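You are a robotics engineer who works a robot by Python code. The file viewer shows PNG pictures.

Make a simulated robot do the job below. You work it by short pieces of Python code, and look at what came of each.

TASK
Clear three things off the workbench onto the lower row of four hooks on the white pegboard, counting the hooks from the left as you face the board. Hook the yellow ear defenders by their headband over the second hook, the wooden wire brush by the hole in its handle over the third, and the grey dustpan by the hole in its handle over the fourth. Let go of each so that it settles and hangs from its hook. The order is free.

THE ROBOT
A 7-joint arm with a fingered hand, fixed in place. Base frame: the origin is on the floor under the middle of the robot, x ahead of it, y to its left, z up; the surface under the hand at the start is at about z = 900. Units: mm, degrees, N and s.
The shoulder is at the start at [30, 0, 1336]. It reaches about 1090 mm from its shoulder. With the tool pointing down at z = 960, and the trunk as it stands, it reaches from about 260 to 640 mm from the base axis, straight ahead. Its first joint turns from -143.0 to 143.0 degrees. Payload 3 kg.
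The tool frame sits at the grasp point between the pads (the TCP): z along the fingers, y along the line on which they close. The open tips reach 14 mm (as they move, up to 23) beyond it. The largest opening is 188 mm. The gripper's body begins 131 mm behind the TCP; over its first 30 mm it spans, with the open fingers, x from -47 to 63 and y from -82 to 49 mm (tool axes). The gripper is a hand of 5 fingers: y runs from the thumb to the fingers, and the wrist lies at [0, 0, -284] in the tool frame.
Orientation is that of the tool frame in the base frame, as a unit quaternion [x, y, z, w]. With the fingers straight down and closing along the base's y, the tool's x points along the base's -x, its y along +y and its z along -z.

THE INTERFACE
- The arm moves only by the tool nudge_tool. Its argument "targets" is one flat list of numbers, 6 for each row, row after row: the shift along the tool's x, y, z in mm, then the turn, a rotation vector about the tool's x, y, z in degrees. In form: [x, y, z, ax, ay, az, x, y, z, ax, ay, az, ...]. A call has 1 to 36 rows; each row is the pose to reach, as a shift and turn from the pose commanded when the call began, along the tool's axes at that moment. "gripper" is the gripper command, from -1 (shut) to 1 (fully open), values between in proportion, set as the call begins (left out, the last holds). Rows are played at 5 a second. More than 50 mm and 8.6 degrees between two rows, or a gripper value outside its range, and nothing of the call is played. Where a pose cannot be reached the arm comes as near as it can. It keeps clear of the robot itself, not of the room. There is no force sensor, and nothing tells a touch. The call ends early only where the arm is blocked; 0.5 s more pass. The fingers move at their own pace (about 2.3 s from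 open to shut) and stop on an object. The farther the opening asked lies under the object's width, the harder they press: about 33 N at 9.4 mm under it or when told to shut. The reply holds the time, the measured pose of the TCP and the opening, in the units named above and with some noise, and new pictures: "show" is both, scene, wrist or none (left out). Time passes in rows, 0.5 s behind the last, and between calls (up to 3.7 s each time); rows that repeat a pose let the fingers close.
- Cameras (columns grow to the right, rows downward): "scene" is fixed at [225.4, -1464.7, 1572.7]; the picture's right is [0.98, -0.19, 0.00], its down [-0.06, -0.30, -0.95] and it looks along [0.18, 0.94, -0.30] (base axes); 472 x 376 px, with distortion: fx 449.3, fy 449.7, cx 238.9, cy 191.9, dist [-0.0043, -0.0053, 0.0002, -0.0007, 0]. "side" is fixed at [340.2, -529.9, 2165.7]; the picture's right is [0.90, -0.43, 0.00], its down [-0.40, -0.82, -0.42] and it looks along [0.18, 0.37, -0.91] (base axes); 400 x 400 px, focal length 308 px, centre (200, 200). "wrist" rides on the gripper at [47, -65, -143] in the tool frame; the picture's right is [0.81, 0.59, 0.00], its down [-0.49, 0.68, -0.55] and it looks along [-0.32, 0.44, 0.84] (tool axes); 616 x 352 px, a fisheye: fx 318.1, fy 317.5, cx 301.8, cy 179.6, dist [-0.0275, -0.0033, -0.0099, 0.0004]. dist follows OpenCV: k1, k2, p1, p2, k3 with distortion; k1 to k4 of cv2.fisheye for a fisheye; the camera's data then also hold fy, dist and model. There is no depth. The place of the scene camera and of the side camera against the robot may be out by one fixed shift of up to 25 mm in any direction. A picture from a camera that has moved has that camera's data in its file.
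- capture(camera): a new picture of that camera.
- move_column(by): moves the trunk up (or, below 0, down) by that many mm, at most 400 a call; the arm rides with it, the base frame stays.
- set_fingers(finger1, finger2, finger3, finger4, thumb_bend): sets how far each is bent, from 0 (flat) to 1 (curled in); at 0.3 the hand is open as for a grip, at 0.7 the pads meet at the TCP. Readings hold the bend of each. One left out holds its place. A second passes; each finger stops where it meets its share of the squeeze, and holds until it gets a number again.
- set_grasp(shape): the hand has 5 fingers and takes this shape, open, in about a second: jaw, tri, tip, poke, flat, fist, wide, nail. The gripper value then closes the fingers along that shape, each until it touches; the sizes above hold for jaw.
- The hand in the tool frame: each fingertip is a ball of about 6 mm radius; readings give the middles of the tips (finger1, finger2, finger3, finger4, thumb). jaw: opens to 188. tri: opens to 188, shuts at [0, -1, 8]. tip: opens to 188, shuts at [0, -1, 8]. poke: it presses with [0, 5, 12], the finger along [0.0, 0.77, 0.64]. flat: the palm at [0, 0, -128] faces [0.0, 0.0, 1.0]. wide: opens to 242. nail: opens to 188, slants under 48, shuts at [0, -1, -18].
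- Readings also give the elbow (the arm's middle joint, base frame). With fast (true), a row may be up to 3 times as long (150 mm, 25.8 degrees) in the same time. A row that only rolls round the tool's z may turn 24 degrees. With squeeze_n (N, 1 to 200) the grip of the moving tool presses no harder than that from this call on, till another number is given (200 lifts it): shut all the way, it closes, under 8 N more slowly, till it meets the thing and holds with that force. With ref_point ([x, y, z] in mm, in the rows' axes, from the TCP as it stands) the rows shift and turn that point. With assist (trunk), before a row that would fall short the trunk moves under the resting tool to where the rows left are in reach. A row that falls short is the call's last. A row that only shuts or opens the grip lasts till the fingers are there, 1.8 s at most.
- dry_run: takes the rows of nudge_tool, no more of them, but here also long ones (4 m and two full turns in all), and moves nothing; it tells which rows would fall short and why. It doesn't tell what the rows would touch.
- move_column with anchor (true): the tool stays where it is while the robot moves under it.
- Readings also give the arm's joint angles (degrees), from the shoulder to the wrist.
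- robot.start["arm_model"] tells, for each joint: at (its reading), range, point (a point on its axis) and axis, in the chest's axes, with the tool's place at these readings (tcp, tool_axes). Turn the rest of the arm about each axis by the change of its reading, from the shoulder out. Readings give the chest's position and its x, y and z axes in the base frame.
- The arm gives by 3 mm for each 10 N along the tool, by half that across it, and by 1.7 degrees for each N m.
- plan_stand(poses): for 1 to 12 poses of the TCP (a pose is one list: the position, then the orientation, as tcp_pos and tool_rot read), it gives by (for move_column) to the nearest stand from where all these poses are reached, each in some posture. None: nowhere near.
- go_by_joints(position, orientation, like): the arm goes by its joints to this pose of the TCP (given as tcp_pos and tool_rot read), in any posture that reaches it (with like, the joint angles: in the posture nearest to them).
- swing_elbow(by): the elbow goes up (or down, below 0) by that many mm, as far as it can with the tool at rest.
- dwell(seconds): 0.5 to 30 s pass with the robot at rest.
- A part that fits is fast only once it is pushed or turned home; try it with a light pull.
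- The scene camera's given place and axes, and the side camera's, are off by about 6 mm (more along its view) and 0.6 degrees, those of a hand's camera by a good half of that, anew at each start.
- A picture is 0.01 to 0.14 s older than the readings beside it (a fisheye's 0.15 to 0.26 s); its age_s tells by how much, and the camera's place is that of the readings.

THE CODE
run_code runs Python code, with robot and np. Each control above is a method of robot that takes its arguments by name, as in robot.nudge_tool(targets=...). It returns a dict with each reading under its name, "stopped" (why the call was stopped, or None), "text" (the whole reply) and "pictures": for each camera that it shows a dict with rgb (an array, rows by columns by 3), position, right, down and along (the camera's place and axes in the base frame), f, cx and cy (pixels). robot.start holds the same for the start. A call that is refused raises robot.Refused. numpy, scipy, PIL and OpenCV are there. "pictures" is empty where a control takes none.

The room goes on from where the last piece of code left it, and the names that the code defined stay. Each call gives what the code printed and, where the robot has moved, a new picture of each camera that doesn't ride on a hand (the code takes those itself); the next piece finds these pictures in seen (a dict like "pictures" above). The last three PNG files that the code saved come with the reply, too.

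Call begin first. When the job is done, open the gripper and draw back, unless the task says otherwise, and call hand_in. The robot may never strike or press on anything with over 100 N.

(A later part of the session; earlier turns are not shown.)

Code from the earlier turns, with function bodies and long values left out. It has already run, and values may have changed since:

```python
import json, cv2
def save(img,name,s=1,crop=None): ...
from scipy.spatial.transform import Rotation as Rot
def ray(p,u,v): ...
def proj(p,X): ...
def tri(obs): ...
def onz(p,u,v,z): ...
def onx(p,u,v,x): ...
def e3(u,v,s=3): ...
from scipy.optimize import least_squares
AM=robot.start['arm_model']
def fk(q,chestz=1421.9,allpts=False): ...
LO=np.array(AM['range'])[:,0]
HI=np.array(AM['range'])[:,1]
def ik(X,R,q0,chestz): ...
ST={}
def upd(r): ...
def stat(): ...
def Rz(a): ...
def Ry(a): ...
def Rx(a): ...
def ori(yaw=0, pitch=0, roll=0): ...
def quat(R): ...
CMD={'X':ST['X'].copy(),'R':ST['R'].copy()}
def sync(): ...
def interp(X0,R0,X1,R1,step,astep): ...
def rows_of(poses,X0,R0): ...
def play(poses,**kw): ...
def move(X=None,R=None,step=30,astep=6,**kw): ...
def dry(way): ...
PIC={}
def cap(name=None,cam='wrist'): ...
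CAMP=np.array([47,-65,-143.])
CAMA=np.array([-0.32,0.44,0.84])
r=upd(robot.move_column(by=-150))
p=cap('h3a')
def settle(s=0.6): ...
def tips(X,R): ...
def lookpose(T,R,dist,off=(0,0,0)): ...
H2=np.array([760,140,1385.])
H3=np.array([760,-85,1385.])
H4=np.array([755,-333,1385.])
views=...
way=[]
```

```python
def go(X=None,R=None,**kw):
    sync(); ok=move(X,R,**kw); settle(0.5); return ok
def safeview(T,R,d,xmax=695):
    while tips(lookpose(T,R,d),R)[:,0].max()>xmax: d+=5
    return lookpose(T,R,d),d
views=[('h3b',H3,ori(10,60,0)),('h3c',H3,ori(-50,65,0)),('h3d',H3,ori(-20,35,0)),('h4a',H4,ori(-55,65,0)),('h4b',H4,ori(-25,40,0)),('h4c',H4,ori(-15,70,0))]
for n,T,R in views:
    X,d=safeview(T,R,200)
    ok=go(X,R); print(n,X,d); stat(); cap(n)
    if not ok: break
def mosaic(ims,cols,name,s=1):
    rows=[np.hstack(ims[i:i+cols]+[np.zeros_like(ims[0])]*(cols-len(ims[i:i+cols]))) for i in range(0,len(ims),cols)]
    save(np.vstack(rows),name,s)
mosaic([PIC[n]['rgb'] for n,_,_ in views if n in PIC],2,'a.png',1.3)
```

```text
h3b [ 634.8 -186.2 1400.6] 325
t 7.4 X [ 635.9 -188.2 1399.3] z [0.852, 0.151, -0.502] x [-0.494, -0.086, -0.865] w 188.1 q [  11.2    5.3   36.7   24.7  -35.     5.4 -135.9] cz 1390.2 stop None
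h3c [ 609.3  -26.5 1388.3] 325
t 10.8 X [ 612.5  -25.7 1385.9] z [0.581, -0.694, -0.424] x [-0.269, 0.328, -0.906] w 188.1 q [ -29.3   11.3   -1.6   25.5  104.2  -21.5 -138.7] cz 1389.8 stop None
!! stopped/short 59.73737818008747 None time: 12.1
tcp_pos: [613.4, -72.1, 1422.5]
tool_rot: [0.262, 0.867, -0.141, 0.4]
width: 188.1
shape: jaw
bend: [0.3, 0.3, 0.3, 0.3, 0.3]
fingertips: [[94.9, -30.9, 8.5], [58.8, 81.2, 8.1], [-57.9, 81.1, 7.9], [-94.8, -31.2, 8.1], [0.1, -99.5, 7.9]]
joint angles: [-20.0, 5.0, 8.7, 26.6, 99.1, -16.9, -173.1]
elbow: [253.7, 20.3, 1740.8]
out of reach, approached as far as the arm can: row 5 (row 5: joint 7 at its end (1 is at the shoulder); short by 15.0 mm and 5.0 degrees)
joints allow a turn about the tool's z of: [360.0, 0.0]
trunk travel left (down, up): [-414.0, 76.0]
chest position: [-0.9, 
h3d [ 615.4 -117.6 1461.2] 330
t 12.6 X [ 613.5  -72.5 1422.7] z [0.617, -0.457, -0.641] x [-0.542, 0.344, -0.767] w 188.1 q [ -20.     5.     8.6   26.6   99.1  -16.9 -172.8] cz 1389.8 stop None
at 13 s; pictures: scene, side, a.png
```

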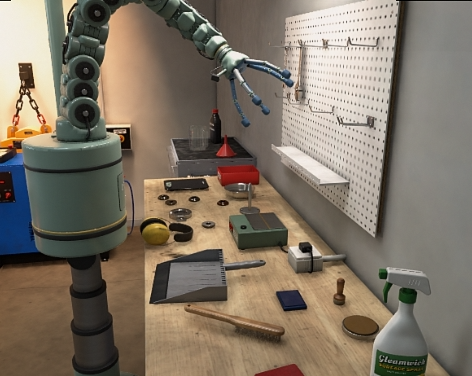

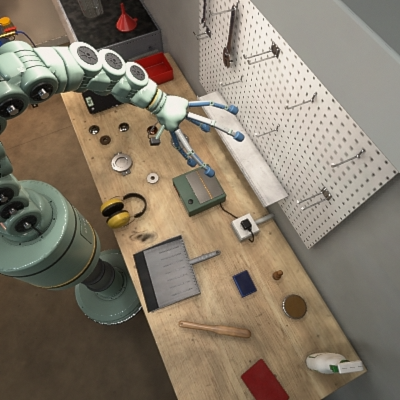

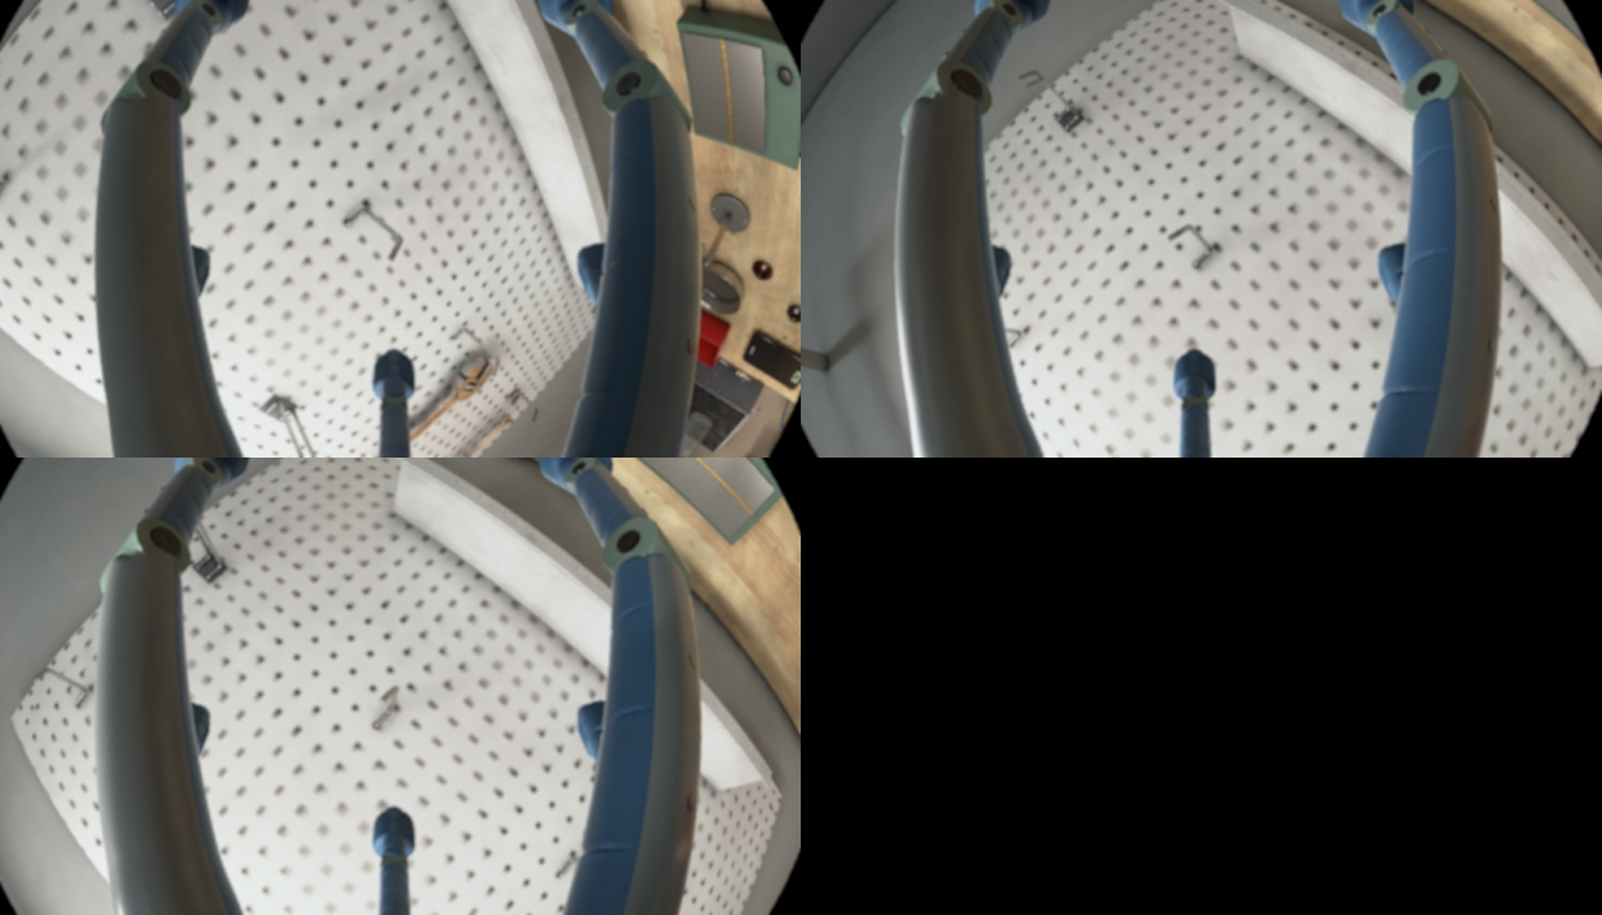

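```python
def _r(ax,a):
    c,s=np.cos(np.radians(a)),np.sin(np.radians(a))
    if ax=='x': return np.array([[1,0,0],[0,c,-s],[0,s,c]])
    if ax=='y': return np.array([[c,0,s],[0,1,0],[-s,0,c]])
    return np.array([[c,-s,0],[s,c,0],[0,0,1]])
SEG=60.6
def fk(q,cz,allpts=False):
    X=np.array([30.,0,cz]);R=_r('z',-q[0]);P=[X.copy()]
    for ax,a,n in (('y',q[1],3),('x',q[2],2),('y',q[3],4)):
        for i in range(n):
            R=R@_r(ax,a); X=X+R[:,2]*SEG; P.append(X)
    R=R@_r('z',q[4]); X=X+R[:,2]*56.5;P.append(X)
    for i in range(3):
        R=R@_r('y',q[5]); X=X+R[:,2]*(SEG if i<2 else 284);P.append(X)
    R=R@_r('z',q[6]+90)
    return (X,R,np.array(P)) if allpts else (X,R)
for q,cz,X in [(AM['at'],1421.9,[467.4,52.8,1535.7]),([15.2,3.4,8.6,31.8,-30.4,-1.6,-84.4],1389.9,[597,-100.1,1382.8]),([11.2,5.3,36.7,24.7,-35,5.4,-135.9],1390.2,[635.9,-188.2,1399.3]),(ST['q'],ST['cz'],ST['X'])]:
    x,R=fk(q,cz); print(x-X,np.round(R[:,2],3).tolist(),np.round(R[:,0],3).tolist())
SC=np.array([1,3,2,4,1,3,1.])
def ik(X,R,q0,cz,w=0.02,freez=False):
    q0=np.clip(np.array(q0,float),LO+.01,HI-.01)
    def f(q):
        x,r=fk(q,cz)
        return np.r_[x-X,300*Rot.from_matrix(r@R.T).as_rotvec(),w*(q-q0)*SC,0.03*q[2]]
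    s=least_squares(f,q0,bounds=(LO,HI))
    return s.x,np.linalg.norm(s.fun[:6])
for nm,X,R in [('ear',[350,80,930],ori()),('pan',[480,-260,945],ori()),('brush',[390,-490,930],ori(0,0,147)),('brush2',[390,-490,930],ori(0,0,-33)),
  ('h2',[700,135,1350],ori(0,60)),('h2',[730,135,1330],ori(0,90)),('h3',[680,-90,1330],ori(0,45)),('h3',[750,-90,1300],ori(0,90)),('h4',[690,-340,1350],ori(0,45)),('h4',[750,-340,1320],ori(0,90))]:
    print(nm,X)
    for cz in (1390,1200,1050):
        q,e=ik(np.array(X,float),R,[-np.degrees(np.arctan2(X[1],X[0])),10,0,25,0,10,-90],cz); print('   ',cz,q,round(e,1))
```

```text
[-0.3 -0.1  0.3] [-0.0, 0.0, -1.0] [-1.0, 0.001, 0.0]
[-0.1  0.8 -3.8] [0.761, 0.002, -0.648] [-0.648, -0.001, -0.761]
[-0.1 -0.2 -0.9] [0.853, 0.149, -0.5] [-0.493, -0.083, -0.866]
[-1.2  0.7  0.3] [0.616, -0.459, -0.64] [-0.542, 0.343, -0.768]
ear [350, 80, 930]
    1390 [-14.7  22.8   1.4  30.6   5.6  -3.6 -83.4] 0.0
    1200 [-13.9  10.4  -1.   33.7   6.7   4.7 -81.6] 0.0
    1050 [-13.4   3.2  -1.5  30.8   3.9  15.8 -78.8] 0.0
pan [480, -260, 945]
    1390 [  30.8   26.8   -0.6   16.3    0.4   11.4 -119.8] 0.0
    1200 [  28.7   17.9    1.2   18.7   -1.9   17.1 -119.5] 0.0
    1050 [  28.9   13.9    0.9   15.6   -1.3   25.3 -119.7] 0.0
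brush [390, -490, 930]
    1390 [47.9 34.1  3.9  3.3  1.8 21.5 66.7] 0.1
    1200 [48.6 24.6  3.6  8.3 -2.1 24.3 68. ] 0.0
    1050 [49.6 21.9  2.7  4.1 -2.2 32.6 68.2] 0.1
brush2 [390, -490, 930]
    1390 [  54.3   34.    -0.4    3.5   -0.2   21.3 -110.4] 0.1
    1200 [  54.1   24.6   -0.3    8.4    0.2   24.2 -110.6] 0.0
    1050 [  54.    21.8   -0.2    4.2    0.2   32.5 -110.6] 0.1
h2 [700, 135, 1350]
    1390 [-13.9  10.1 -11.1  28.4  31.4  -7.1 -90. ] 0.0
    1200 [ -6.9   5.3 -11.9  22.    0.7   5.9 -64.3] 0.0
    1050 [-11.9   7.1  -4.3  12.  -11.   17.7 -68.7] 0.0
h2 [730, 135, 1330]
    1390 [-20.1  18.4  -4.9  30.5  28.1 -28.4 -86.3] 0.0
    1200 [-18.2   8.9  -7.4  30.2  29.6 -18.7 -93.1] 0.0
    1050 [ -10.1    4.8  -12.5   25.2   39.3   -8.2 -101.5] 0.0
h3 [680, -90, 1330]
    1390 [   6.2    9.5    8.4   25.8   -8.     1.4 -102.5] 0.0
    1200 [   7.7    6.8    3.5   18.1    3.6   14.4 -104.4] 0.0
    1050 [ 10.9  11.3   0.9   3.3   7.4  29.5 -99.7] 0.1
h3 [750, -90, 1300]
    1390 [ 13.   20.2   2.9  29.6 -18.  -29.5 -92.4] 0.0
    1200 [ 12.   10.4   4.7  30.4 -19.  -20.6 -89.1] 0.0
    1050 [  7.9   5.8   7.4  26.3 -23.1 -10.7 -84.5] 0.0
h4 [690, -340, 1350]
    1390 [  29.    16.4    8.1   14.2   29.5   14.2 -151.2] 0.0
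    1200 [  37.7   18.4    1.4    1.1   25.9   28.  -124.6] 0.1
    1050 [  37.4   18.     1.6   -4.1   26.    32.  -115.3] 57.1
h4 [750, -340, 1320]
    1390 [ 45.1  23.7  -1.9  19.8 -45.1 -23.  -68.5] 0.0
    1200 [ 42.8  16.   -0.1  20.3 -55.6 -18.4 -50. ] 0.0
    1050 [ -13.2   13.9   33.3    3.9   41.2   16.6 -172. ] 0.1
at 13 s; pictures: none, as the robot has not moved
```

```python
sync(); move([540,-72,1380]); stat()
def goj(X,R,q0=None,verbose=True):
    X=np.array(X,float)
    if q0 is None: q0=[-np.degrees(np.arctan2(X[1],X[0])),10,0,22,0,15,-90]
    q,e=ik(X,R,q0,ST['cz']); 
    if verbose: print('like',q,round(e,1))
    r=upd(robot.go_by_joints(position=X.tolist(),orientation=quat(R),like=q.tolist())); sync(); stat()
goj([480,-70,1280],ori(0,20))
r=upd(robot.move_column(by=-220,anchor=True)); sync(); stat(); print(r['text'][-400:])
```

```text
t 13.8 X [ 540.7  -68.5 1379.9] z [0.617, -0.46, -0.639] x [-0.539, 0.344, -0.769] w 188.1 q [ -17.1    2.6    1.    32.7   95.5  -13.3 -150.6] cz 1390.0 stop None
like [ 10.6   4.3   3.1  30.6  -3.7   8.4 -99.9] 0.0
t 16.8 X [ 479.8  -71.2 1281.4] z [0.347, 0.004, -0.938] x [-0.938, -0.001, -0.347] w 188.1 q [  10.9    4.3    3.3   30.7   -3.8    8.2 -100.4] cz 1389.9 stop None
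t 20.7 X [ 480.1  -68.4 1280.6] z [0.347, 0.004, -0.938] x [-0.938, -0.001, -0.347] w 188.1 q [  7.2   1.5   3.3  19.9  -3.4  25.3 -98.7] cz 1171.7 stop None
]
width: 188.1
shape: jaw
bend: [0.3, 0.3, 0.3, 0.3, 0.3]
fingertips: [[94.9, -30.9, 8.5], [58.8, 81.2, 8.1], [-57.9, 81.1, 7.9], [-94.8, -31.2, 8.1], [0.1, -99.5, 7.9]]
joint angles: [7.2, 1.5, 3.3, 19.9, -3.4, 25.3, -98.7]
elbow: [166.8, -43.9, 1598.8]
trunk travel left (down, up): [-194.0, 296.0]
chest position: [0.9, -0.0, 1171.7]
chest axes: [[1.0, 0.0, 0.0], [0.0, 1.0, 0.0], [0.0, 0.0, 1.0]]
at 21 s; pictures: scene, side
```

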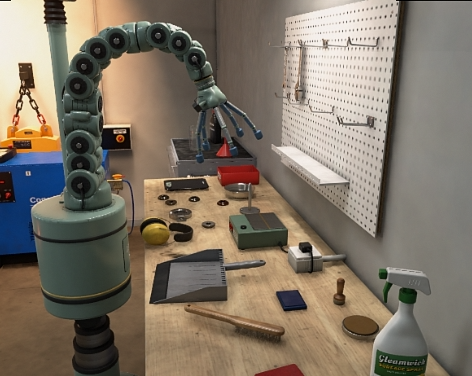

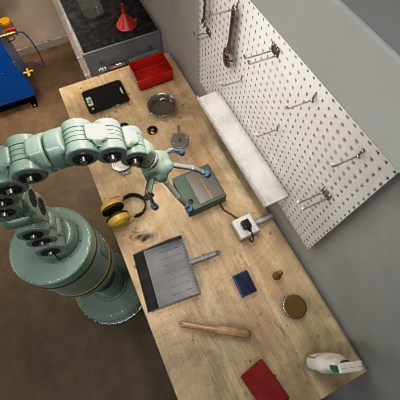

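```python
def chk(X,R):
    sync()
    r=robot.dry_run(targets=rows_of([(np.array(X,float),R)],CMD['X'],CMD['R']))
    ok=r['text'].startswith('every row is in reach')
    if not ok: print('DRY:',r['text'][:400])
    return ok
views=[('h4b',H4,ori(-25,40,0)),('h4a',H4,ori(-55,60,0)),('h4c',H4,ori(-15,65,0)),('h3e',H3,ori(-5,40,-40)),('h2a',H2,ori(-25,55,0)),('h2b',H2,ori(20,50,0))]
for n,T,R in views:
    X,d=safeview(T,R,200,705)
    if not chk(X,R): continue
    ok=go(X,R); print(n,X,d); stat(); cap(n)
    if not ok: break
mosaic([PIC[n]['rgb'] for n,_,_ in views if n in PIC],2,'a.png',1.3)
```

```text
DRY: would fall short: row 1 (row 1: joint 6 at its end (1 is at the shoulder); short by 49.0 mm and 4.0 degrees; the last pose is in reach with the trunk moved by 50.0 mm; with assist the robot looks for a place from which the rows are in reach)
fingertips at the last pose, as now bent (base frame): [[550.0, -350.0, 1372.0], [623.0, -260.0, 1394.0], [705.0, -298.0, 1470.0], [682.0, -411.0, 1494.0], [5
h4a [ 614.8 -264.7 1399.9] 320
t 24.3 X [ 613.9 -266.5 1401.3] z [0.494, -0.715, -0.495] x [-0.287, 0.403, -0.869] w 188.1 q [ 35.9   5.2 -20.2  14.1  -3.7  18.8 -39.7] cz 1171.7 stop None
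h4c [ 651.8 -361.  1384.7] 270
t 26.7 X [ 651.8 -360.9 1384. ] z [0.874, -0.232, -0.427] x [-0.411, 0.114, -0.904] w 188.1 q [   7.5    5.8   22.5   15.2  -20.3   10.5 -114.5] cz 1171.7 stop None
h3e [ 622.4  -93.5 1418.1] 305
t 29.7 X [ 623.1  -92.3 1414.3] z [0.641, -0.057, -0.765] x [-0.527, 0.692, -0.493] w 188.1 q [  4.4   6.6   3.1  10.2  -3.7  26.3 -54.2] cz 1171.7 stop None
h2a [ 630.4  129.  1406.2] 295
t 32.4 X [ 630.9  130.4 1408. ] z [0.741, -0.343, -0.577] x [-0.524, 0.242, -0.817] w 188.1 q [ -0.4   6.5 -19.2  10.4  -5.3  25.1 -37.2] cz 1171.7 stop None
h2b [ 629.7  -11.4 1438.1] 370
t 35.0 X [ 630.4  -12.5 1439.5] z [0.722, 0.259, -0.642] x [-0.603, -0.218, -0.767] w 188.1 q [ -16.     3.8   15.2   11.6  -12.1   23.5 -115.4] cz 1171.7 stop None
at 35 s; pictures: scene, side, a.png
```

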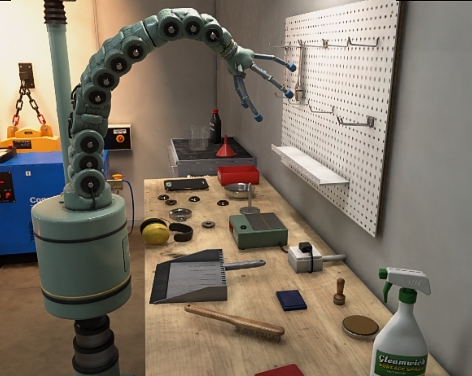

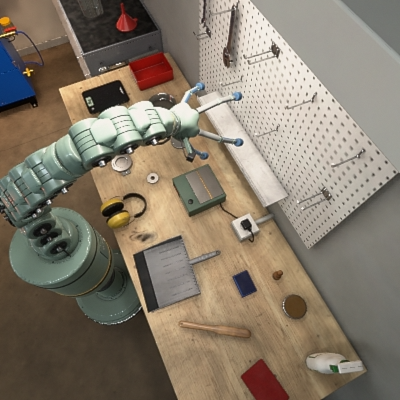

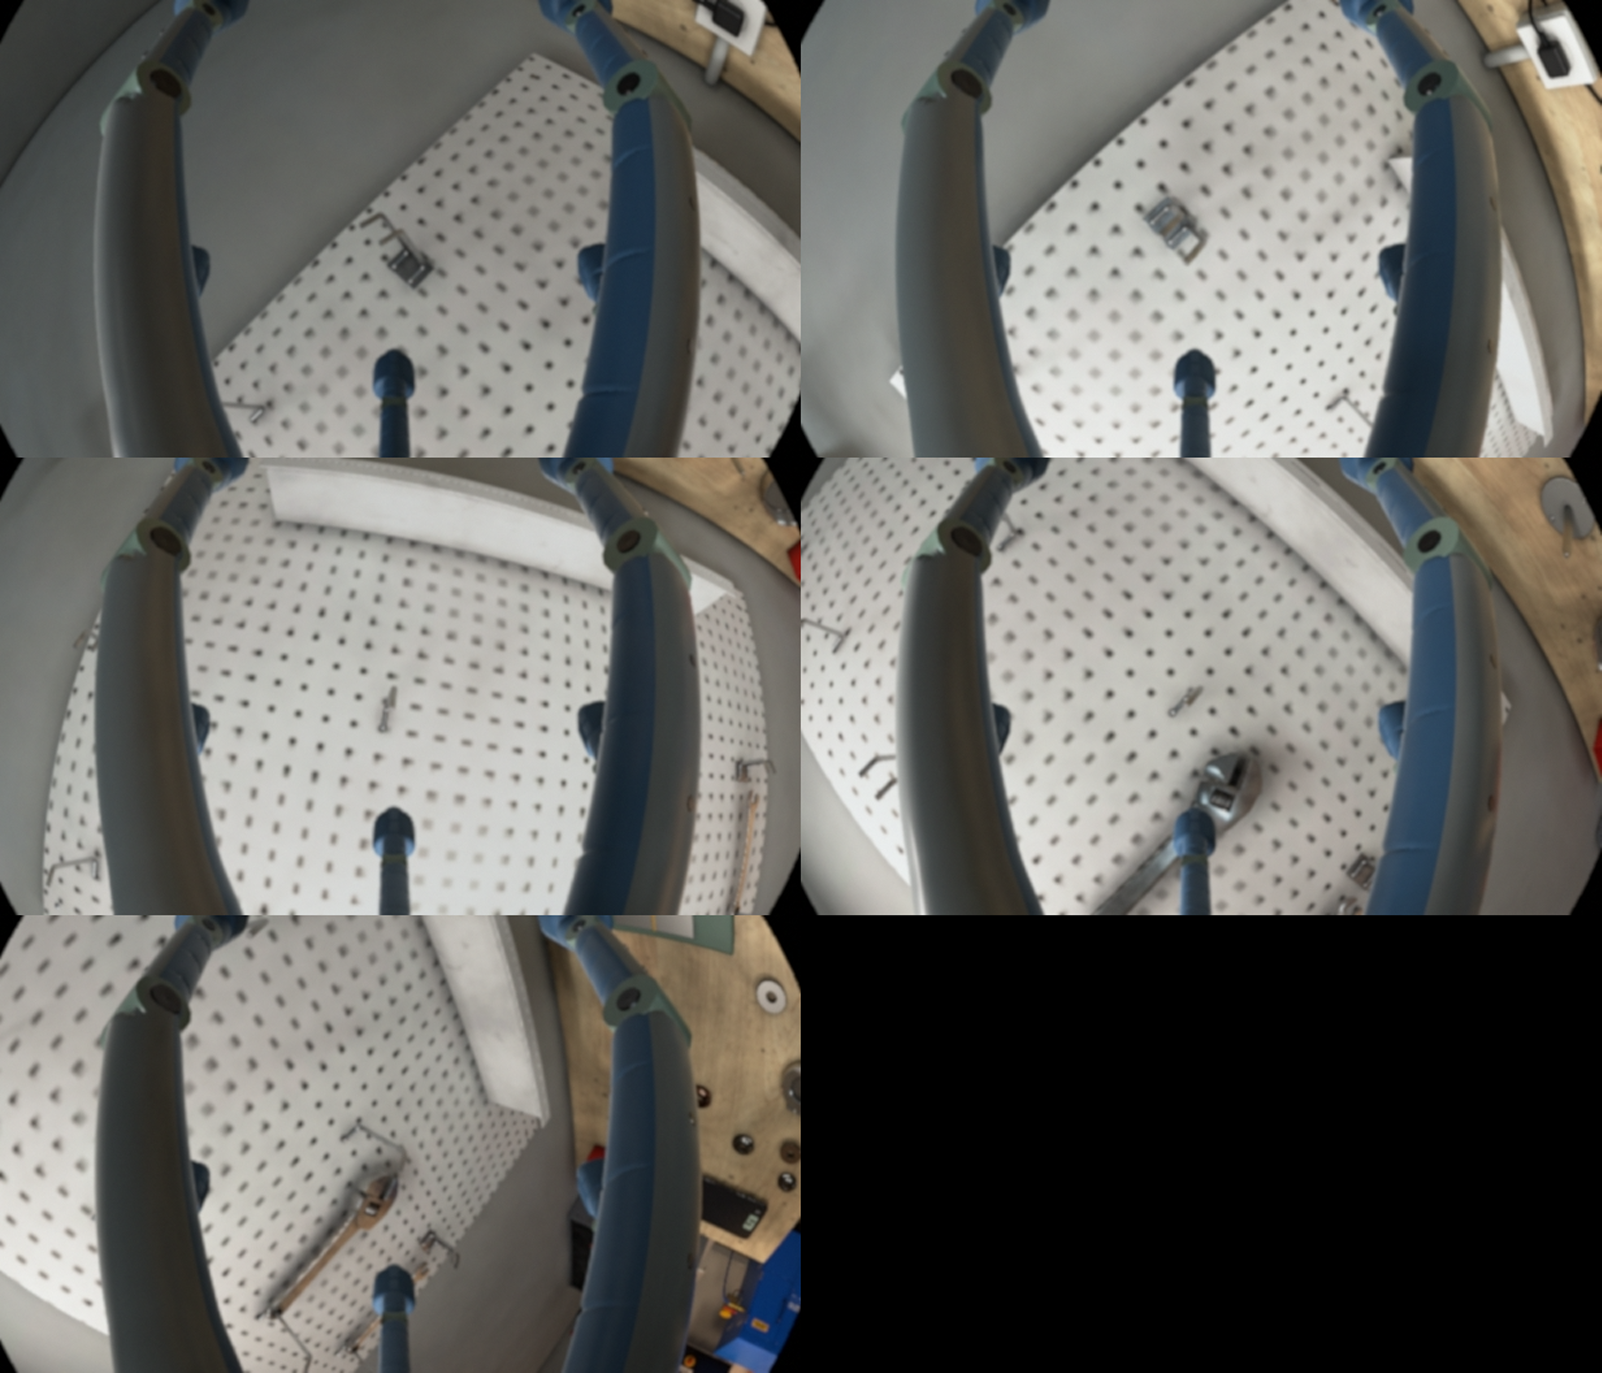

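```python
def rect_x(p,x,y0,y1,z0,z1,res=1.0):
    ys=np.arange(y1,y0,-res);zs=np.arange(z1,z0,-res)
    Y,Z=np.meshgrid(ys,zs);uv=proj(p,np.stack([np.full(Y.size,x),Y.ravel(),Z.ravel()],1)).reshape(*Y.shape,2).astype(np.float32)
    return cv2.remap(p['rgb'],uv[...,0],uv[...,1],cv2.INTER_CUBIC)
names=['h3a','h3b','h3c','h3d','h3e','h4a','h4c','h2a','h2b']
mosaic([rect_x(PIC[n],822,-450,450,1150,1650,2) for n in names],3,'a.png',1.2)
import scipy.ndimage as ndi
def blobs(p):
    g=p['rgb'].astype(float).mean(2)
    bg=cv2.medianBlur(g.astype(np.uint8),21).astype(float)
    d=cv2.GaussianBlur((bg-g)/np.maximum(bg,30),(0,0),1.6)
    mx=(d==ndi.maximum_filter(d,7))&(d>0.06)&(bg>95)
    out=[]
    for v,u in zip(*np.nonzero(mx)):
        if u<6 or v<6 or u>609 or v>345: continue
        w=np.clip(d[v-5:v+6,u-5:u+6]-0.3*d[v,u],0,None); yy,xx=np.mgrid[-5:6,-5:6]
        out.append((u+(w*xx).sum()/w.sum(),v+(w*yy).sum()/w.sum()))
    return np.array(out)
BL={}
for n in names:
    b=blobs(PIC[n]); b=b[(b[:,0]>175)&(b[:,0]<430)]
    b=b[~((abs(b[:,0]-303)<25)&(b[:,1]>255))]
    P=np.array([onx(PIC[n],u,v,822) for u,v in b])
    m=(P[:,2]>1230)&(P[:,2]<1560)&(P[:,1]>-405)&(P[:,1]<330)&(np.linalg.norm(P-PIC[n]['position'],axis=1)<470)
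    BL[n]=b[m];P=P[m]
    o=[]
    for ax in (1,2):
        ps=np.arange(22,29,0.02); c=np.array([np.exp(2j*np.pi*P[:,ax]/pp).mean() for pp in ps]); i=abs(c).argmax()
        cm=np.median(P[:,ax]); ph=np.angle(c[i])/2/np.pi*ps[i]; ph+=np.round((cm-ph)/ps[i])*ps[i]
        o+=[round(ps[i],2),round(abs(c[i]),2),round(ph,1)]
    print(n,len(P),o)
```

```text
h3a 118 [np.float64(25.26), np.float64(0.99), np.float64(-9.3), np.float64(25.2), np.float64(0.99), np.float64(1348.7)]
h3b 136 [np.float64(25.06), np.float64(0.97), np.float64(-89.1), np.float64(25.06), np.float64(0.98), np.float64(1373.0)]
h3c 146 [np.float64(25.26), np.float64(0.98), np.float64(-108.4), np.float64(25.18), np.float64(0.98), np.float64(1398.1)]
h3d 157 [np.float64(25.18), np.float64(0.98), np.float64(-83.6), np.float64(25.1), np.float64(0.98), np.float64(1374.5)]
h3e 148 [np.float64(25.18), np.float64(0.99), np.float64(-86.1), np.float64(25.14), np.float64(0.99), np.float64(1375.1)]
h4a 91 [np.float64(25.26), np.float64(0.9), np.float64(-309.8), np.float64(25.14), np.float64(0.95), np.float64(1397.4)]
h4c 132 [np.float64(25.08), np.float64(0.92), np.float64(-290.1), np.float64(25.1), np.float64(0.97), np.float64(1396.8)]
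h2a 159 [np.float64(25.16), np.float64(0.96), np.float64(144.2), np.float64(25.1), np.float64(0.93), np.float64(1347.2)]
h2b 106 [np.float64(25.04), np.float64(0.96), np.float64(88.3), np.float64(25.02), np.float64(0.97), np.float64(1374.1)]
at 35 s; pictures: a.png
```

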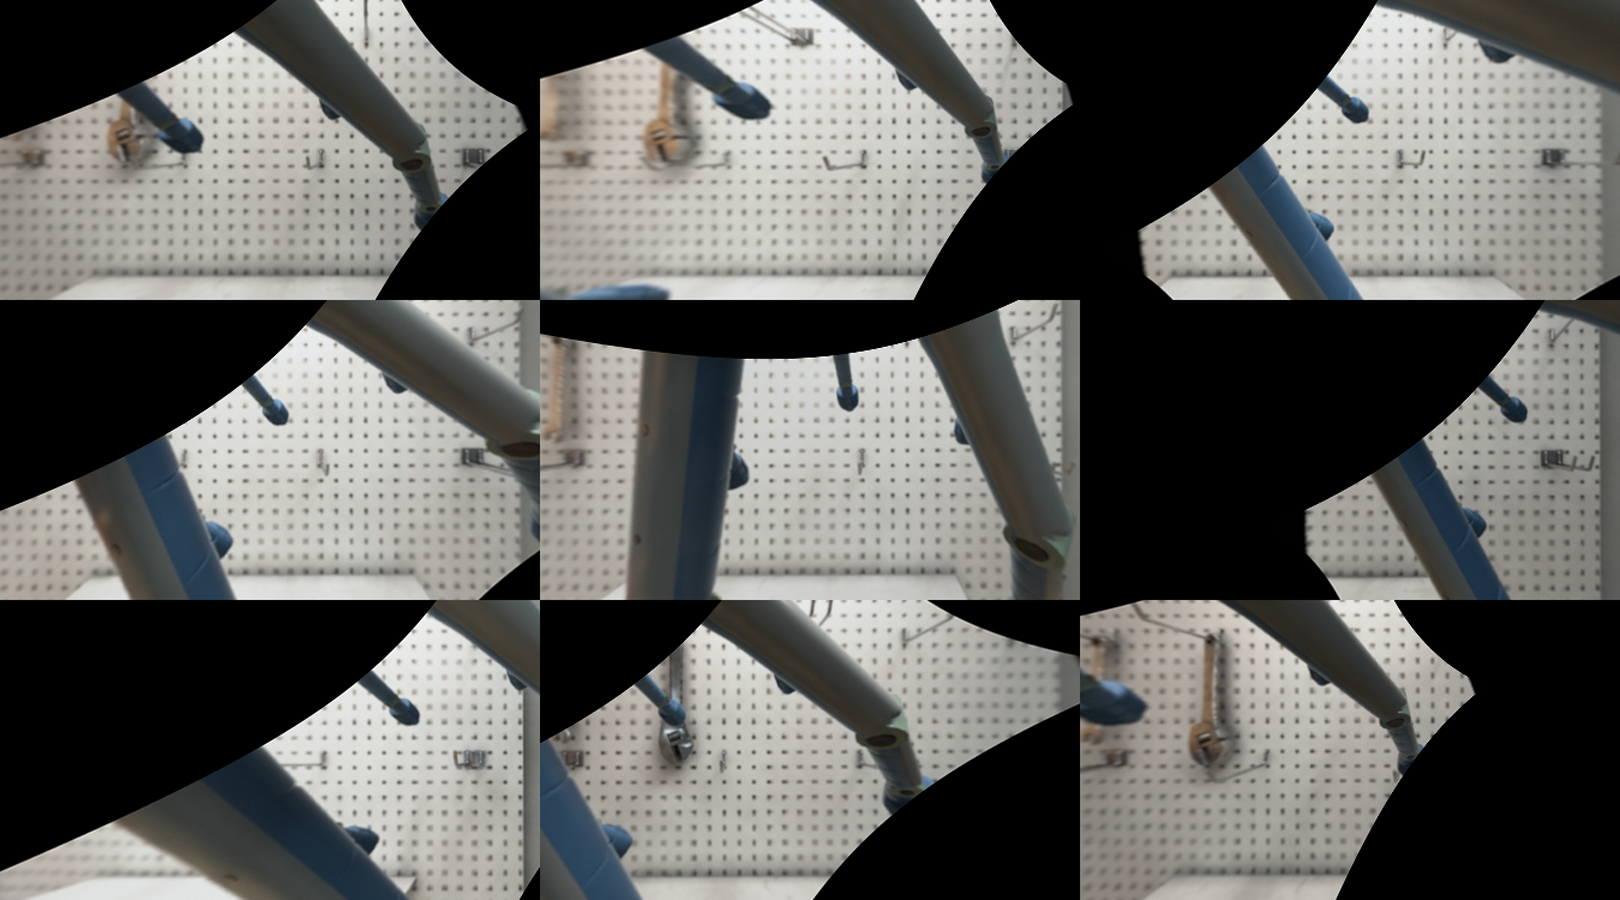

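```python
def corr(p,d):
    q=dict(p); A=np.stack([p['right'],p['down'],p['along']],1)
    q['position']=np.array(p['position'])+A@d[:3]
    A2=A@Rot.from_rotvec(np.radians(d[3:6])).as_matrix()
    q['right'],q['down'],q['along']=A2.T
    return q
IDX={}
for n in names:
    P=np.array([onx(PIC[n],u,v,822) for u,v in BL[n]])
    ij=np.stack([(P[:,1]+86)/25.15,(P[:,2]-1374)/25.15],1)
    off=np.angle(np.exp(2j*np.pi*ij).mean(0))/2/np.pi
    ii=np.round(ij-off); m=np.abs(ij-off-ii).max(1)<0.15
    IDX[n]=(ii[m],BL[n][m]); print(n,off*25,m.sum())
def gridpts(b,ii): return np.stack([b[0]+b[4]*1e-3*ii[:,0]*b[3]+b[5]*1e-3*ii[:,1]*b[3],b[1]+ii[:,0]*b[3],b[2]+ii[:,1]*b[3]],1)
def res(x,pitch=None):
    b=x[6:12].copy(); out=[]
    if pitch: b[3]=pitch
    for k,n in enumerate(names):
        e=x[12+6*k:18+6*k]; ii,uv=IDX[n]
        out.append(((proj(corr(PIC[n],x[:6]+e),gridpts(b,ii))-uv)/0.5).ravel())
        out.append(e/np.array([.6,.6,.6,.12,.12,.12]))
    out.append(x[:6]/np.array([4,4,4,.4,.4,.4])); out.append(x[10:12]/3)
    return np.concatenate(out)
x0=np.r_[np.zeros(6),822,-86,1374,25.15,0,0,np.zeros(6*len(names))]
np.set_printoptions(precision=2)
for pitch in (None,25.0,25.4):
    s=least_squares(res,x0,args=(pitch,),loss='soft_l1'); print(pitch,s.cost,s.x[:6],s.x[6:12],np.sqrt(np.mean(s.fun**2))*.5)
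    if pitch is None: sol=s; print(s.x[12:].reshape(-1,6))
```

```text
h3a [ 1.2 -0.1] 118
h3b [-3. -1.] 134
h3c [ 2.8 -1. ] 145
h3d [2.4 0.5] 155
h3e [-0.1  1.1] 148
h4a [ 2.6 -1.8] 86
h4c [-2.9 -2.3] 125
h2a [ 3.8 -1.7] 152
h2b [-1.7  0.1] 103
None 406.1423082547102 [ 0.85 -1.57  3.1  -0.06  0.07  0.19] [ 827.92  -84.38 1370.08   25.41    0.22   -0.19] 0.3472358229856566
[[-0.33 -0.27  0.7   0.15 -0.08 -0.03]
 [ 0.17  0.21 -0.25 -0.05  0.03  0.02]
 [ 0.66 -0.08  0.07 -0.05  0.09 -0.02]
 [-0.    0.05 -0.01  0.1   0.05  0.04]
 [ 0.87 -0.42  0.67  0.17 -0.03  0.04]
 [-0.8  -0.09  0.39  0.01  0.01  0.03]
 [-0.05  0.42 -0.37 -0.11  0.06 -0.09]
 [-0.14  0.19 -0.61 -0.05 -0.12  0.07]
 [-0.13 -0.03 -0.29 -0.06 -0.03 -0.05]]
25.0 425.0930977798432 [ 0.6  -2.11  5.57 -0.06  0.08  0.18] [ 824.47  -85.   1370.83  112.8     0.24   -0.29] 0.36177895550903433
25.4 406.1483957506273 [ 0.84 -1.56  3.14 -0.06  0.07  0.19] [ 827.87  -84.38 1370.09   -7.38    0.22   -0.19] 0.34724191792099096
at 35 s; pictures: none, as the robot has not moved
```

```python
HE=sol.x[:6].copy(); BB=sol.x[6:12].copy()
C={n:corr(PIC[n],HE+sol.x[12+6*k:18+6*k]) for k,n in enumerate(names)}
def capc(name):
    cap(name); C[name]=corr(PIC[name],HE); return C[name]
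def zoom(p,c,half=40,s=6,marks=None,lines=None,grid=True):
    u0,v0=int(round(c[0]))-half,int(round(c[1]))-half
    img=cv2.copyMakeBorder(p['rgb'],200,200,200,200,cv2.BORDER_CONSTANT)[v0+200:v0+200+2*half,u0+200:u0+200+2*half]
    im=cv2.resize(img,None,fx=s,fy=s,interpolation=cv2.INTER_CUBIC)
    T=lambda u,v:(int(round((u-u0+.5)*s-.5)),int(round((v-v0+.5)*s-.5)))
    if grid:
        g=10 if half<=60 else 20
        for u in range((u0//g+1)*g,u0+2*half,g):
            x=T(u,0)[0]; cv2.line(im,(x,0),(x,8),(255,0,0),1); cv2.putText(im,str(u),(x-12,20),0,.38,(255,0,0),1)
        for v in range((v0//g+1)*g,v0+2*half,g):
            y=T(0,v)[1]; cv2.line(im,(0,y),(8,y),(255,0,0),1); cv2.putText(im,str(v),(10,y+4),0,.38,(255,0,0),1)
    if marks is not None:
        for u,v in proj(p,marks): cv2.circle(im,T(u,v),2,(0,255,0),-1)
    for L in (lines or []):
        uv=proj(p,L); cv2.polylines(im,[np.array([T(u,v) for u,v in uv],np.int32)],False,(255,0,255),1)
    return im
mosaic([zoom(C[n],proj(C[n],[775,-84,1385])[0],35,7) for n in ['h3a','h3b','h3c','h3d','h3e']],3,'a.png')
mosaic([zoom(C[n],proj(C[n],[770,-338,1385])[0],40,6) for n in ['h4a','h4c','h3c']]+[zoom(C[n],proj(C[n],[775,144,1385])[0],40,6) for n in ['h2a','h2b','h3a']],3,'b.png')
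```

```text
at 35 s; pictures: a.png, b.png
```

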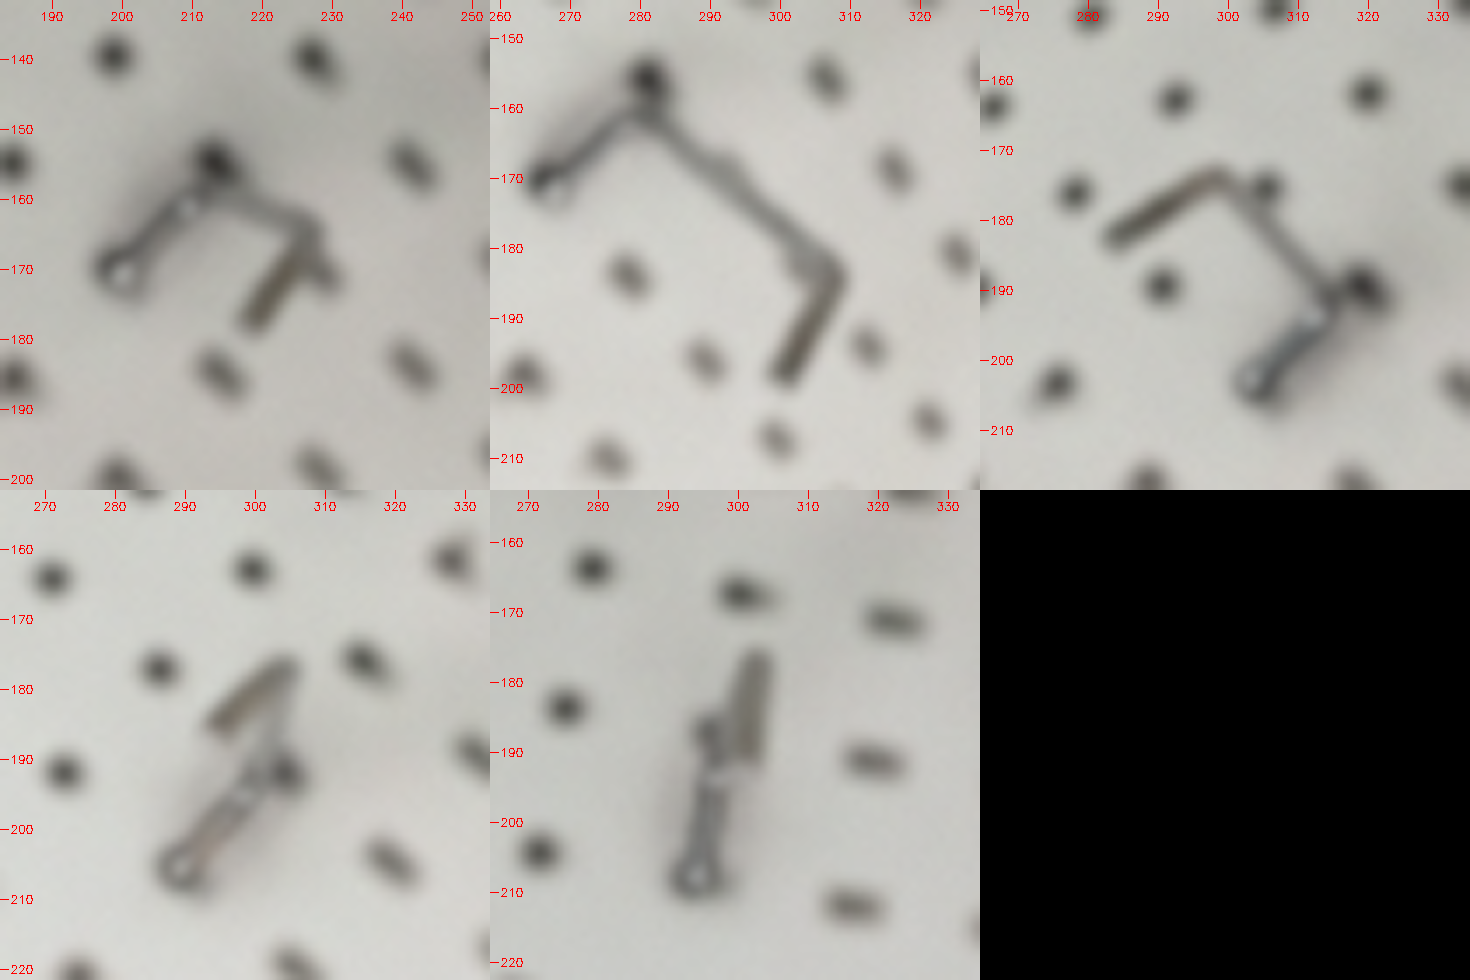

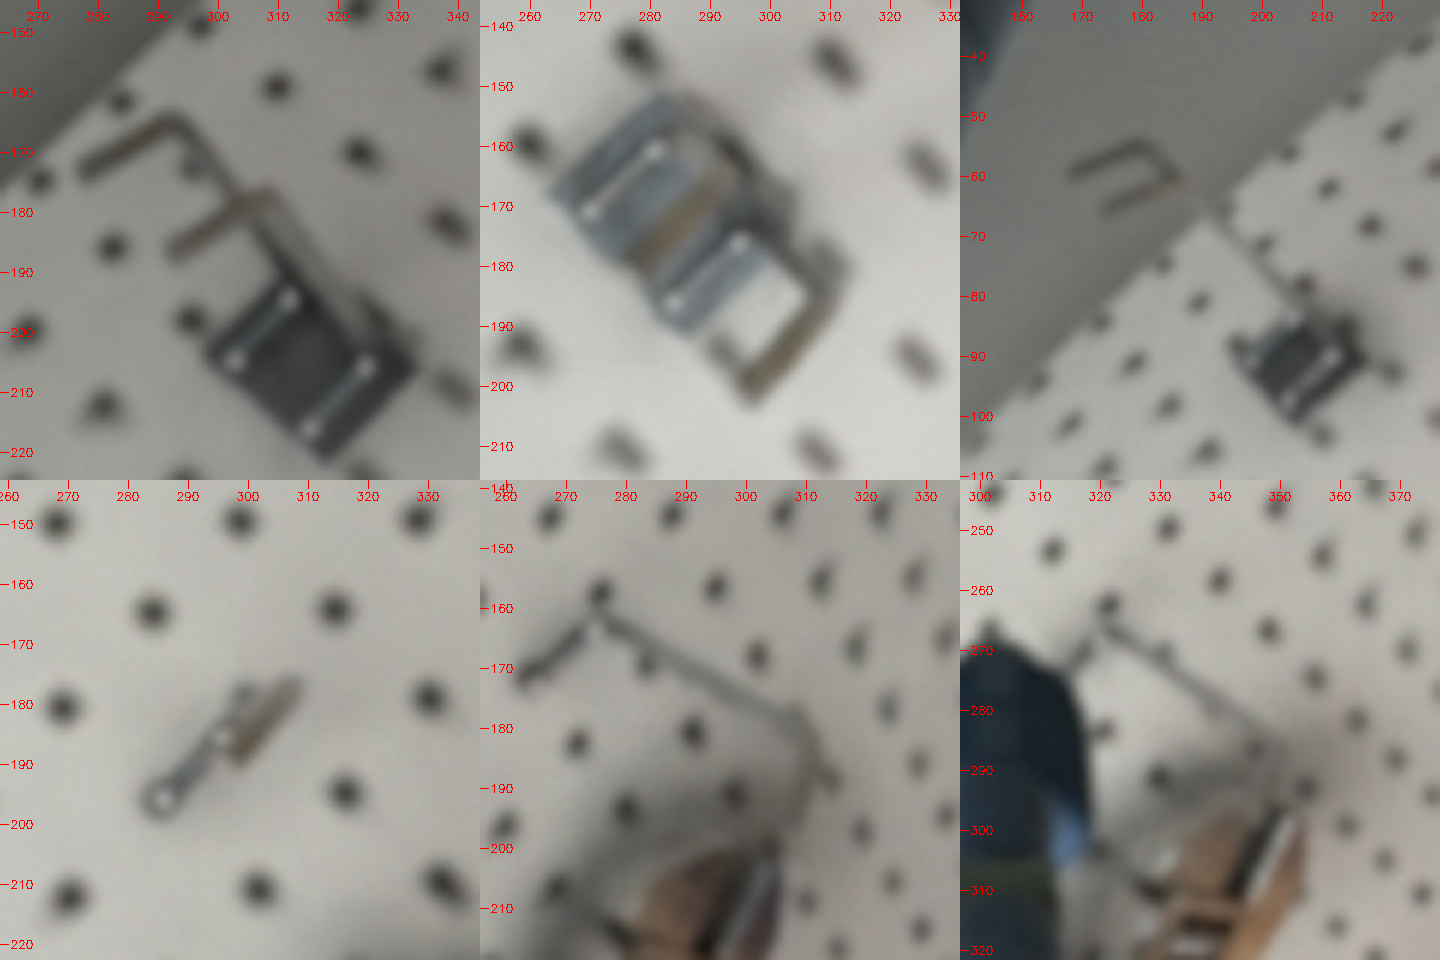

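```python
def T3(**o): 
    X,e=tri([(C[k],*v) for k,v in o.items()]); return X,e
print('h3 tip',*T3(h3a=(218.5,178),h3b=(300.5,198.5),h3c=(283.3,183),h3d=(294.2,185.7),h3e=(301.3,191)))
print('h3 bend',*T3(h3a=(227,164),h3b=(308,183.5),h3c=(298.5,174),h3d=(304.3,177),h3e=(302.6,177)))
print('h3 root',*T3(h3a=(211.5,159.5),h3b=(279.5,160),h3c=(314.5,192)))
print('h4R tip',*T3(h4a=(277.5,173.7),h4c=(279,180.5),h3c=(168.5,59.7)))
print('h4R bend',*T3(h4a=(292.7,165),h4c=(291.5,165.5),h3c=(180,54.7)))
print('h4L tip',*T3(h4a=(292.7,186.8),h4c=(296.8,200.5),h3c=(174,65.7)))
print('h4L bend',*T3(h4a=(307.5,177.8),h4c=(309,185),h3c=(185.5,61)))
print('h2 tip',*T3(h2a=(298,188.7),h2b=(307.5,196)))
print('h2 bend',*T3(h2a=(307.3,177.3),h2b=(311,180.5),h3a=(349.5,286)))
print('h2 root',*T3(h2a=(297.5,183),h2b=(276,162),h3a=(321,266)))
mosaic([zoom(C['h3e'],(230,40),50,5),zoom(C['h3c'],(345,30),50,5),zoom(C['h3d'],(310,30),50,5),zoom(C['h3e'],(555,110),50,5),zoom(C['h3a'],(440,220),50,5),zoom(C['h3d'],(575,240),50,5)],3,'a.png')
go([520,-12,1400]); 
X,R=np.array([420,-280,1120.]),ori(0,0,0)
if chk(X,R): go(X,R)
stat(); capc('p1'); save(C['p1']['rgb'],'b.png',2)
```

```text
h3 tip [ 744.61  -84.09 1396.76] [0.33 0.48 0.67 0.32 0.23]
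h3 bend [ 753.77  -84.21 1380.17] [0.3  0.6  0.11 0.41 0.31]
h3 root [ 823.    -84.33 1376.22] [0.95 0.98 0.62]
h4R tip [ 734.62 -348.42 1397.62] [1.05 1.36 0.33]
h4R bend [ 742.7  -348.94 1380.86] [0.35 0.06 0.31]
h4L tip [ 735.06 -327.09 1397.61] [0.56 0.84 0.28]
h4L bend [ 743.16 -327.46 1381.2 ] [0.26 0.26 0.24]
h2 tip [ 744.69  145.28 1396.38] [0.94 0.94]
h2 bend [ 753.41  144.53 1380.07] [0.31 1.63 1.37]
h2 root [ 822.78  144.1  1375.57] [0.38 0.8  0.82]
t 40.6 X [ 420.1 -281.5 1121. ] z [-0.004, -0.002, -1.0] x [-1.0, 0.002, 0.004] w 188.1 q [  13.2    9.7   16.5   15.5  -28.7   28.3 -118. ] cz 1170.7 stop None
at 41 s; pictures: scene, side, a.png, b.png
```

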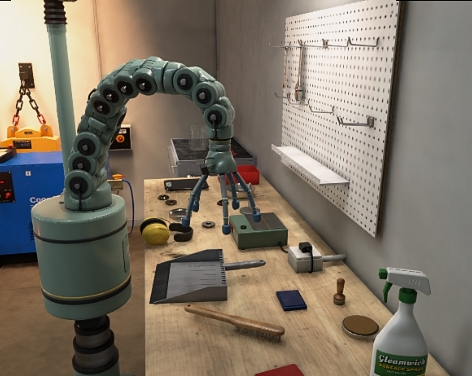

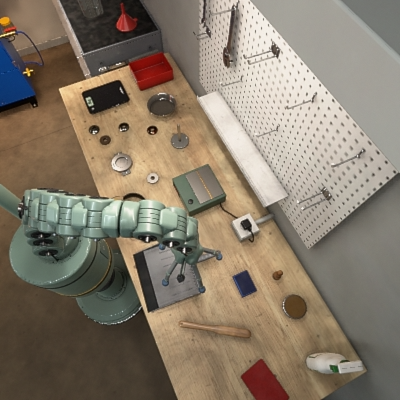

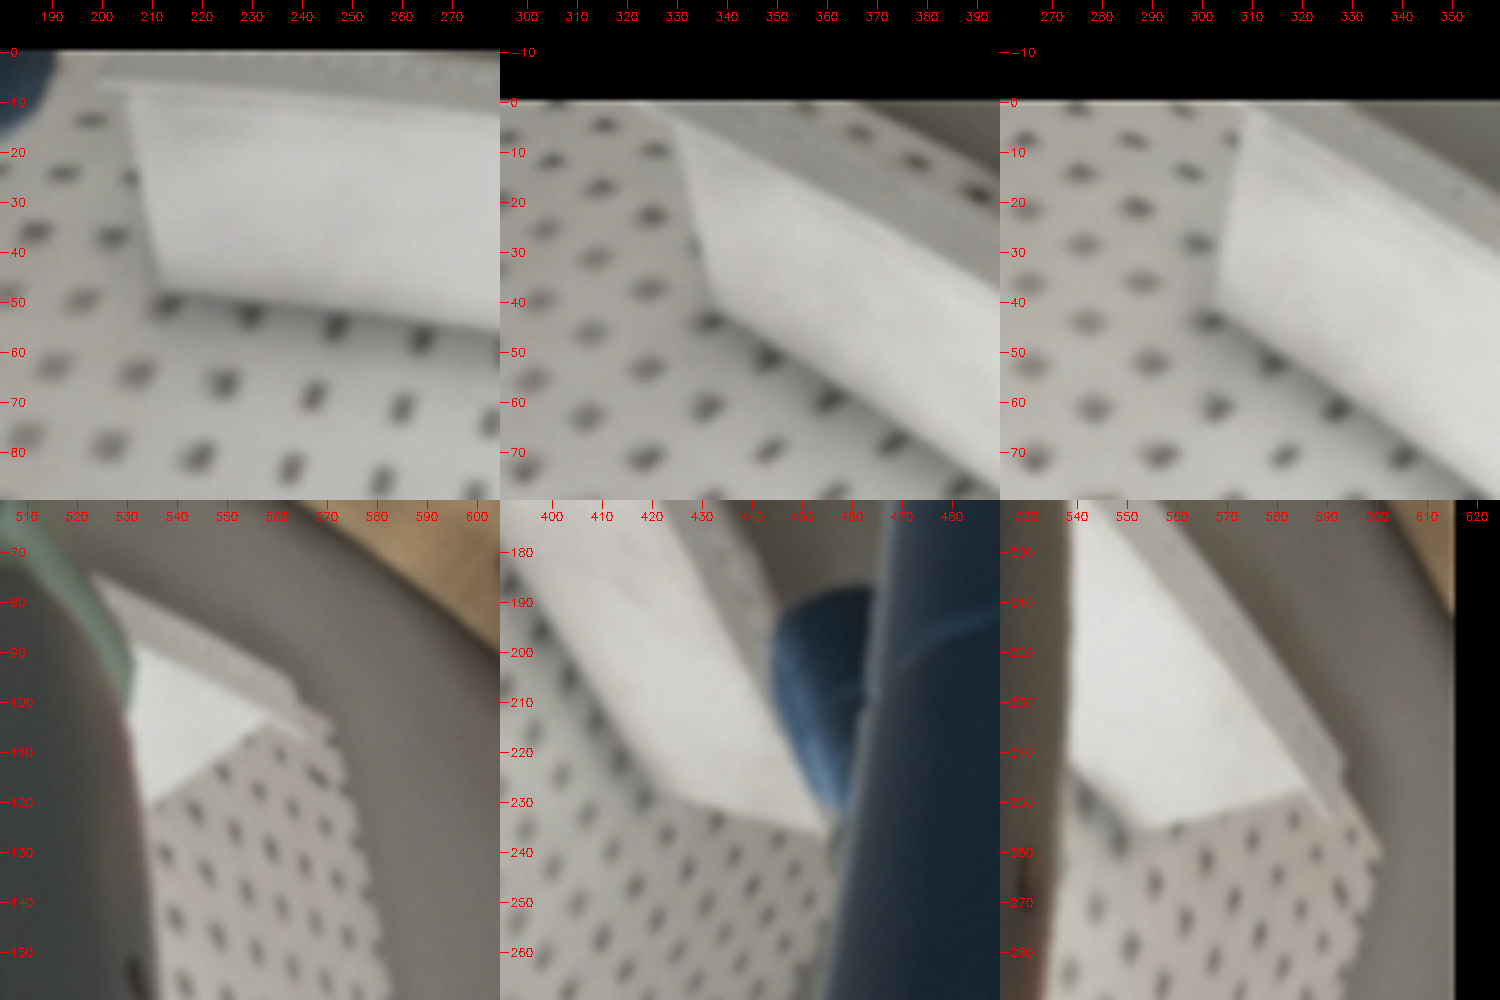

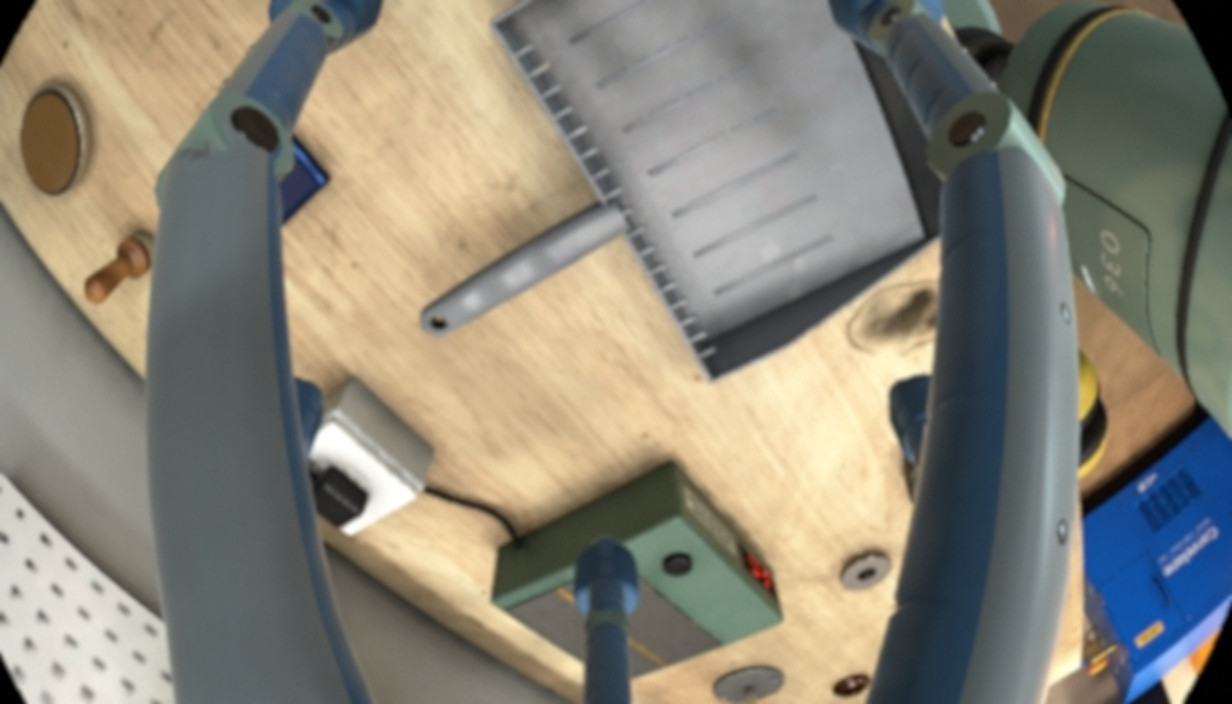

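```python
print('shelf wall R',*T3(h3e=(211.5,47),h3c=(337,40.5),h3d=(303,40.5)))
print('shelf wall L',*T3(h3e=(533,121),h3a=(424,229),h3d=(552,256)))
print('lip top R',*T3(h3e=(199,6.5),h3c=(321,0)))
print('lip top L',*T3(h3e=(566,107.5),h3d=(590.5,254)))
print('lip bot L',*T3(h3e=(563,96),h3d=(593,242)))
PH=np.array([550,-262,950.]); 
vs=[('p2',np.array([520,-262,1030.]),ori(0,0,0)),('p3',np.array([500,-215,1040.]),ori(0,0,-70)),('b1',np.array([380,-470,1100.]),ori(0,0,-33)),('b2',np.array([300,-440,1040.]),ori(0,0,-33))]
for n,X,R in vs:
    if chk(X,R):
        go(X,R); stat(); capc(n)
mosaic([C[n]['rgb'] for n,_,_ in vs if n in C],2,'a.png',1.3)
```

```text
shelf wall R [ 824.89 -239.   1186.73] [0.82 0.32 1.1 ]
shelf wall L [ 813.64  292.59 1190.61] [3.18 0.91 3.48]
lip top R [ 735.26 -241.37 1195.87] [0.62 0.62]
lip top L [ 733.06  304.57 1197.69] [0.13 0.13]
lip bot L [ 729.83  299.51 1179.87] [0.23 0.23]
t 42.6 X [ 519.7 -261.3 1031.9] z [0.008, -0.0, -1.0] x [-1.0, 0.002, -0.008] w 188.1 q [   5.4   16.9   16.2   11.   -19.9   26.9 -118.3] cz 1170.7 stop None
t 45.9 X [ 501.7 -213.8 1038.9] z [-0.002, -0.003, -1.0] x [-0.345, 0.938, -0.002] w 188.1 q [  5.7  13.9  14.7  15.4 -22.7  24.6 -39.9] cz 1170.7 stop None
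t 48.9 X [ 379.4 -468.4 1098.7] z [-0.003, 0.005, -1.0] x [-0.837, 0.547, 0.005] w 188.1 q [  29.5   20.8   14.5    1.8  -13.6   35.7 -116.6] cz 1171.6 stop None
t 50.7 X [ 300.5 -443.4 1038.9] z [0.004, -0.001, -1.0] x [-0.84, 0.543, -0.004] w 188.1 q [  34.8   13.6   18.6   14.7  -28.1   25.1 -110.7] cz 1171.6 stop None
at 51 s; pictures: scene, side, a.png
```

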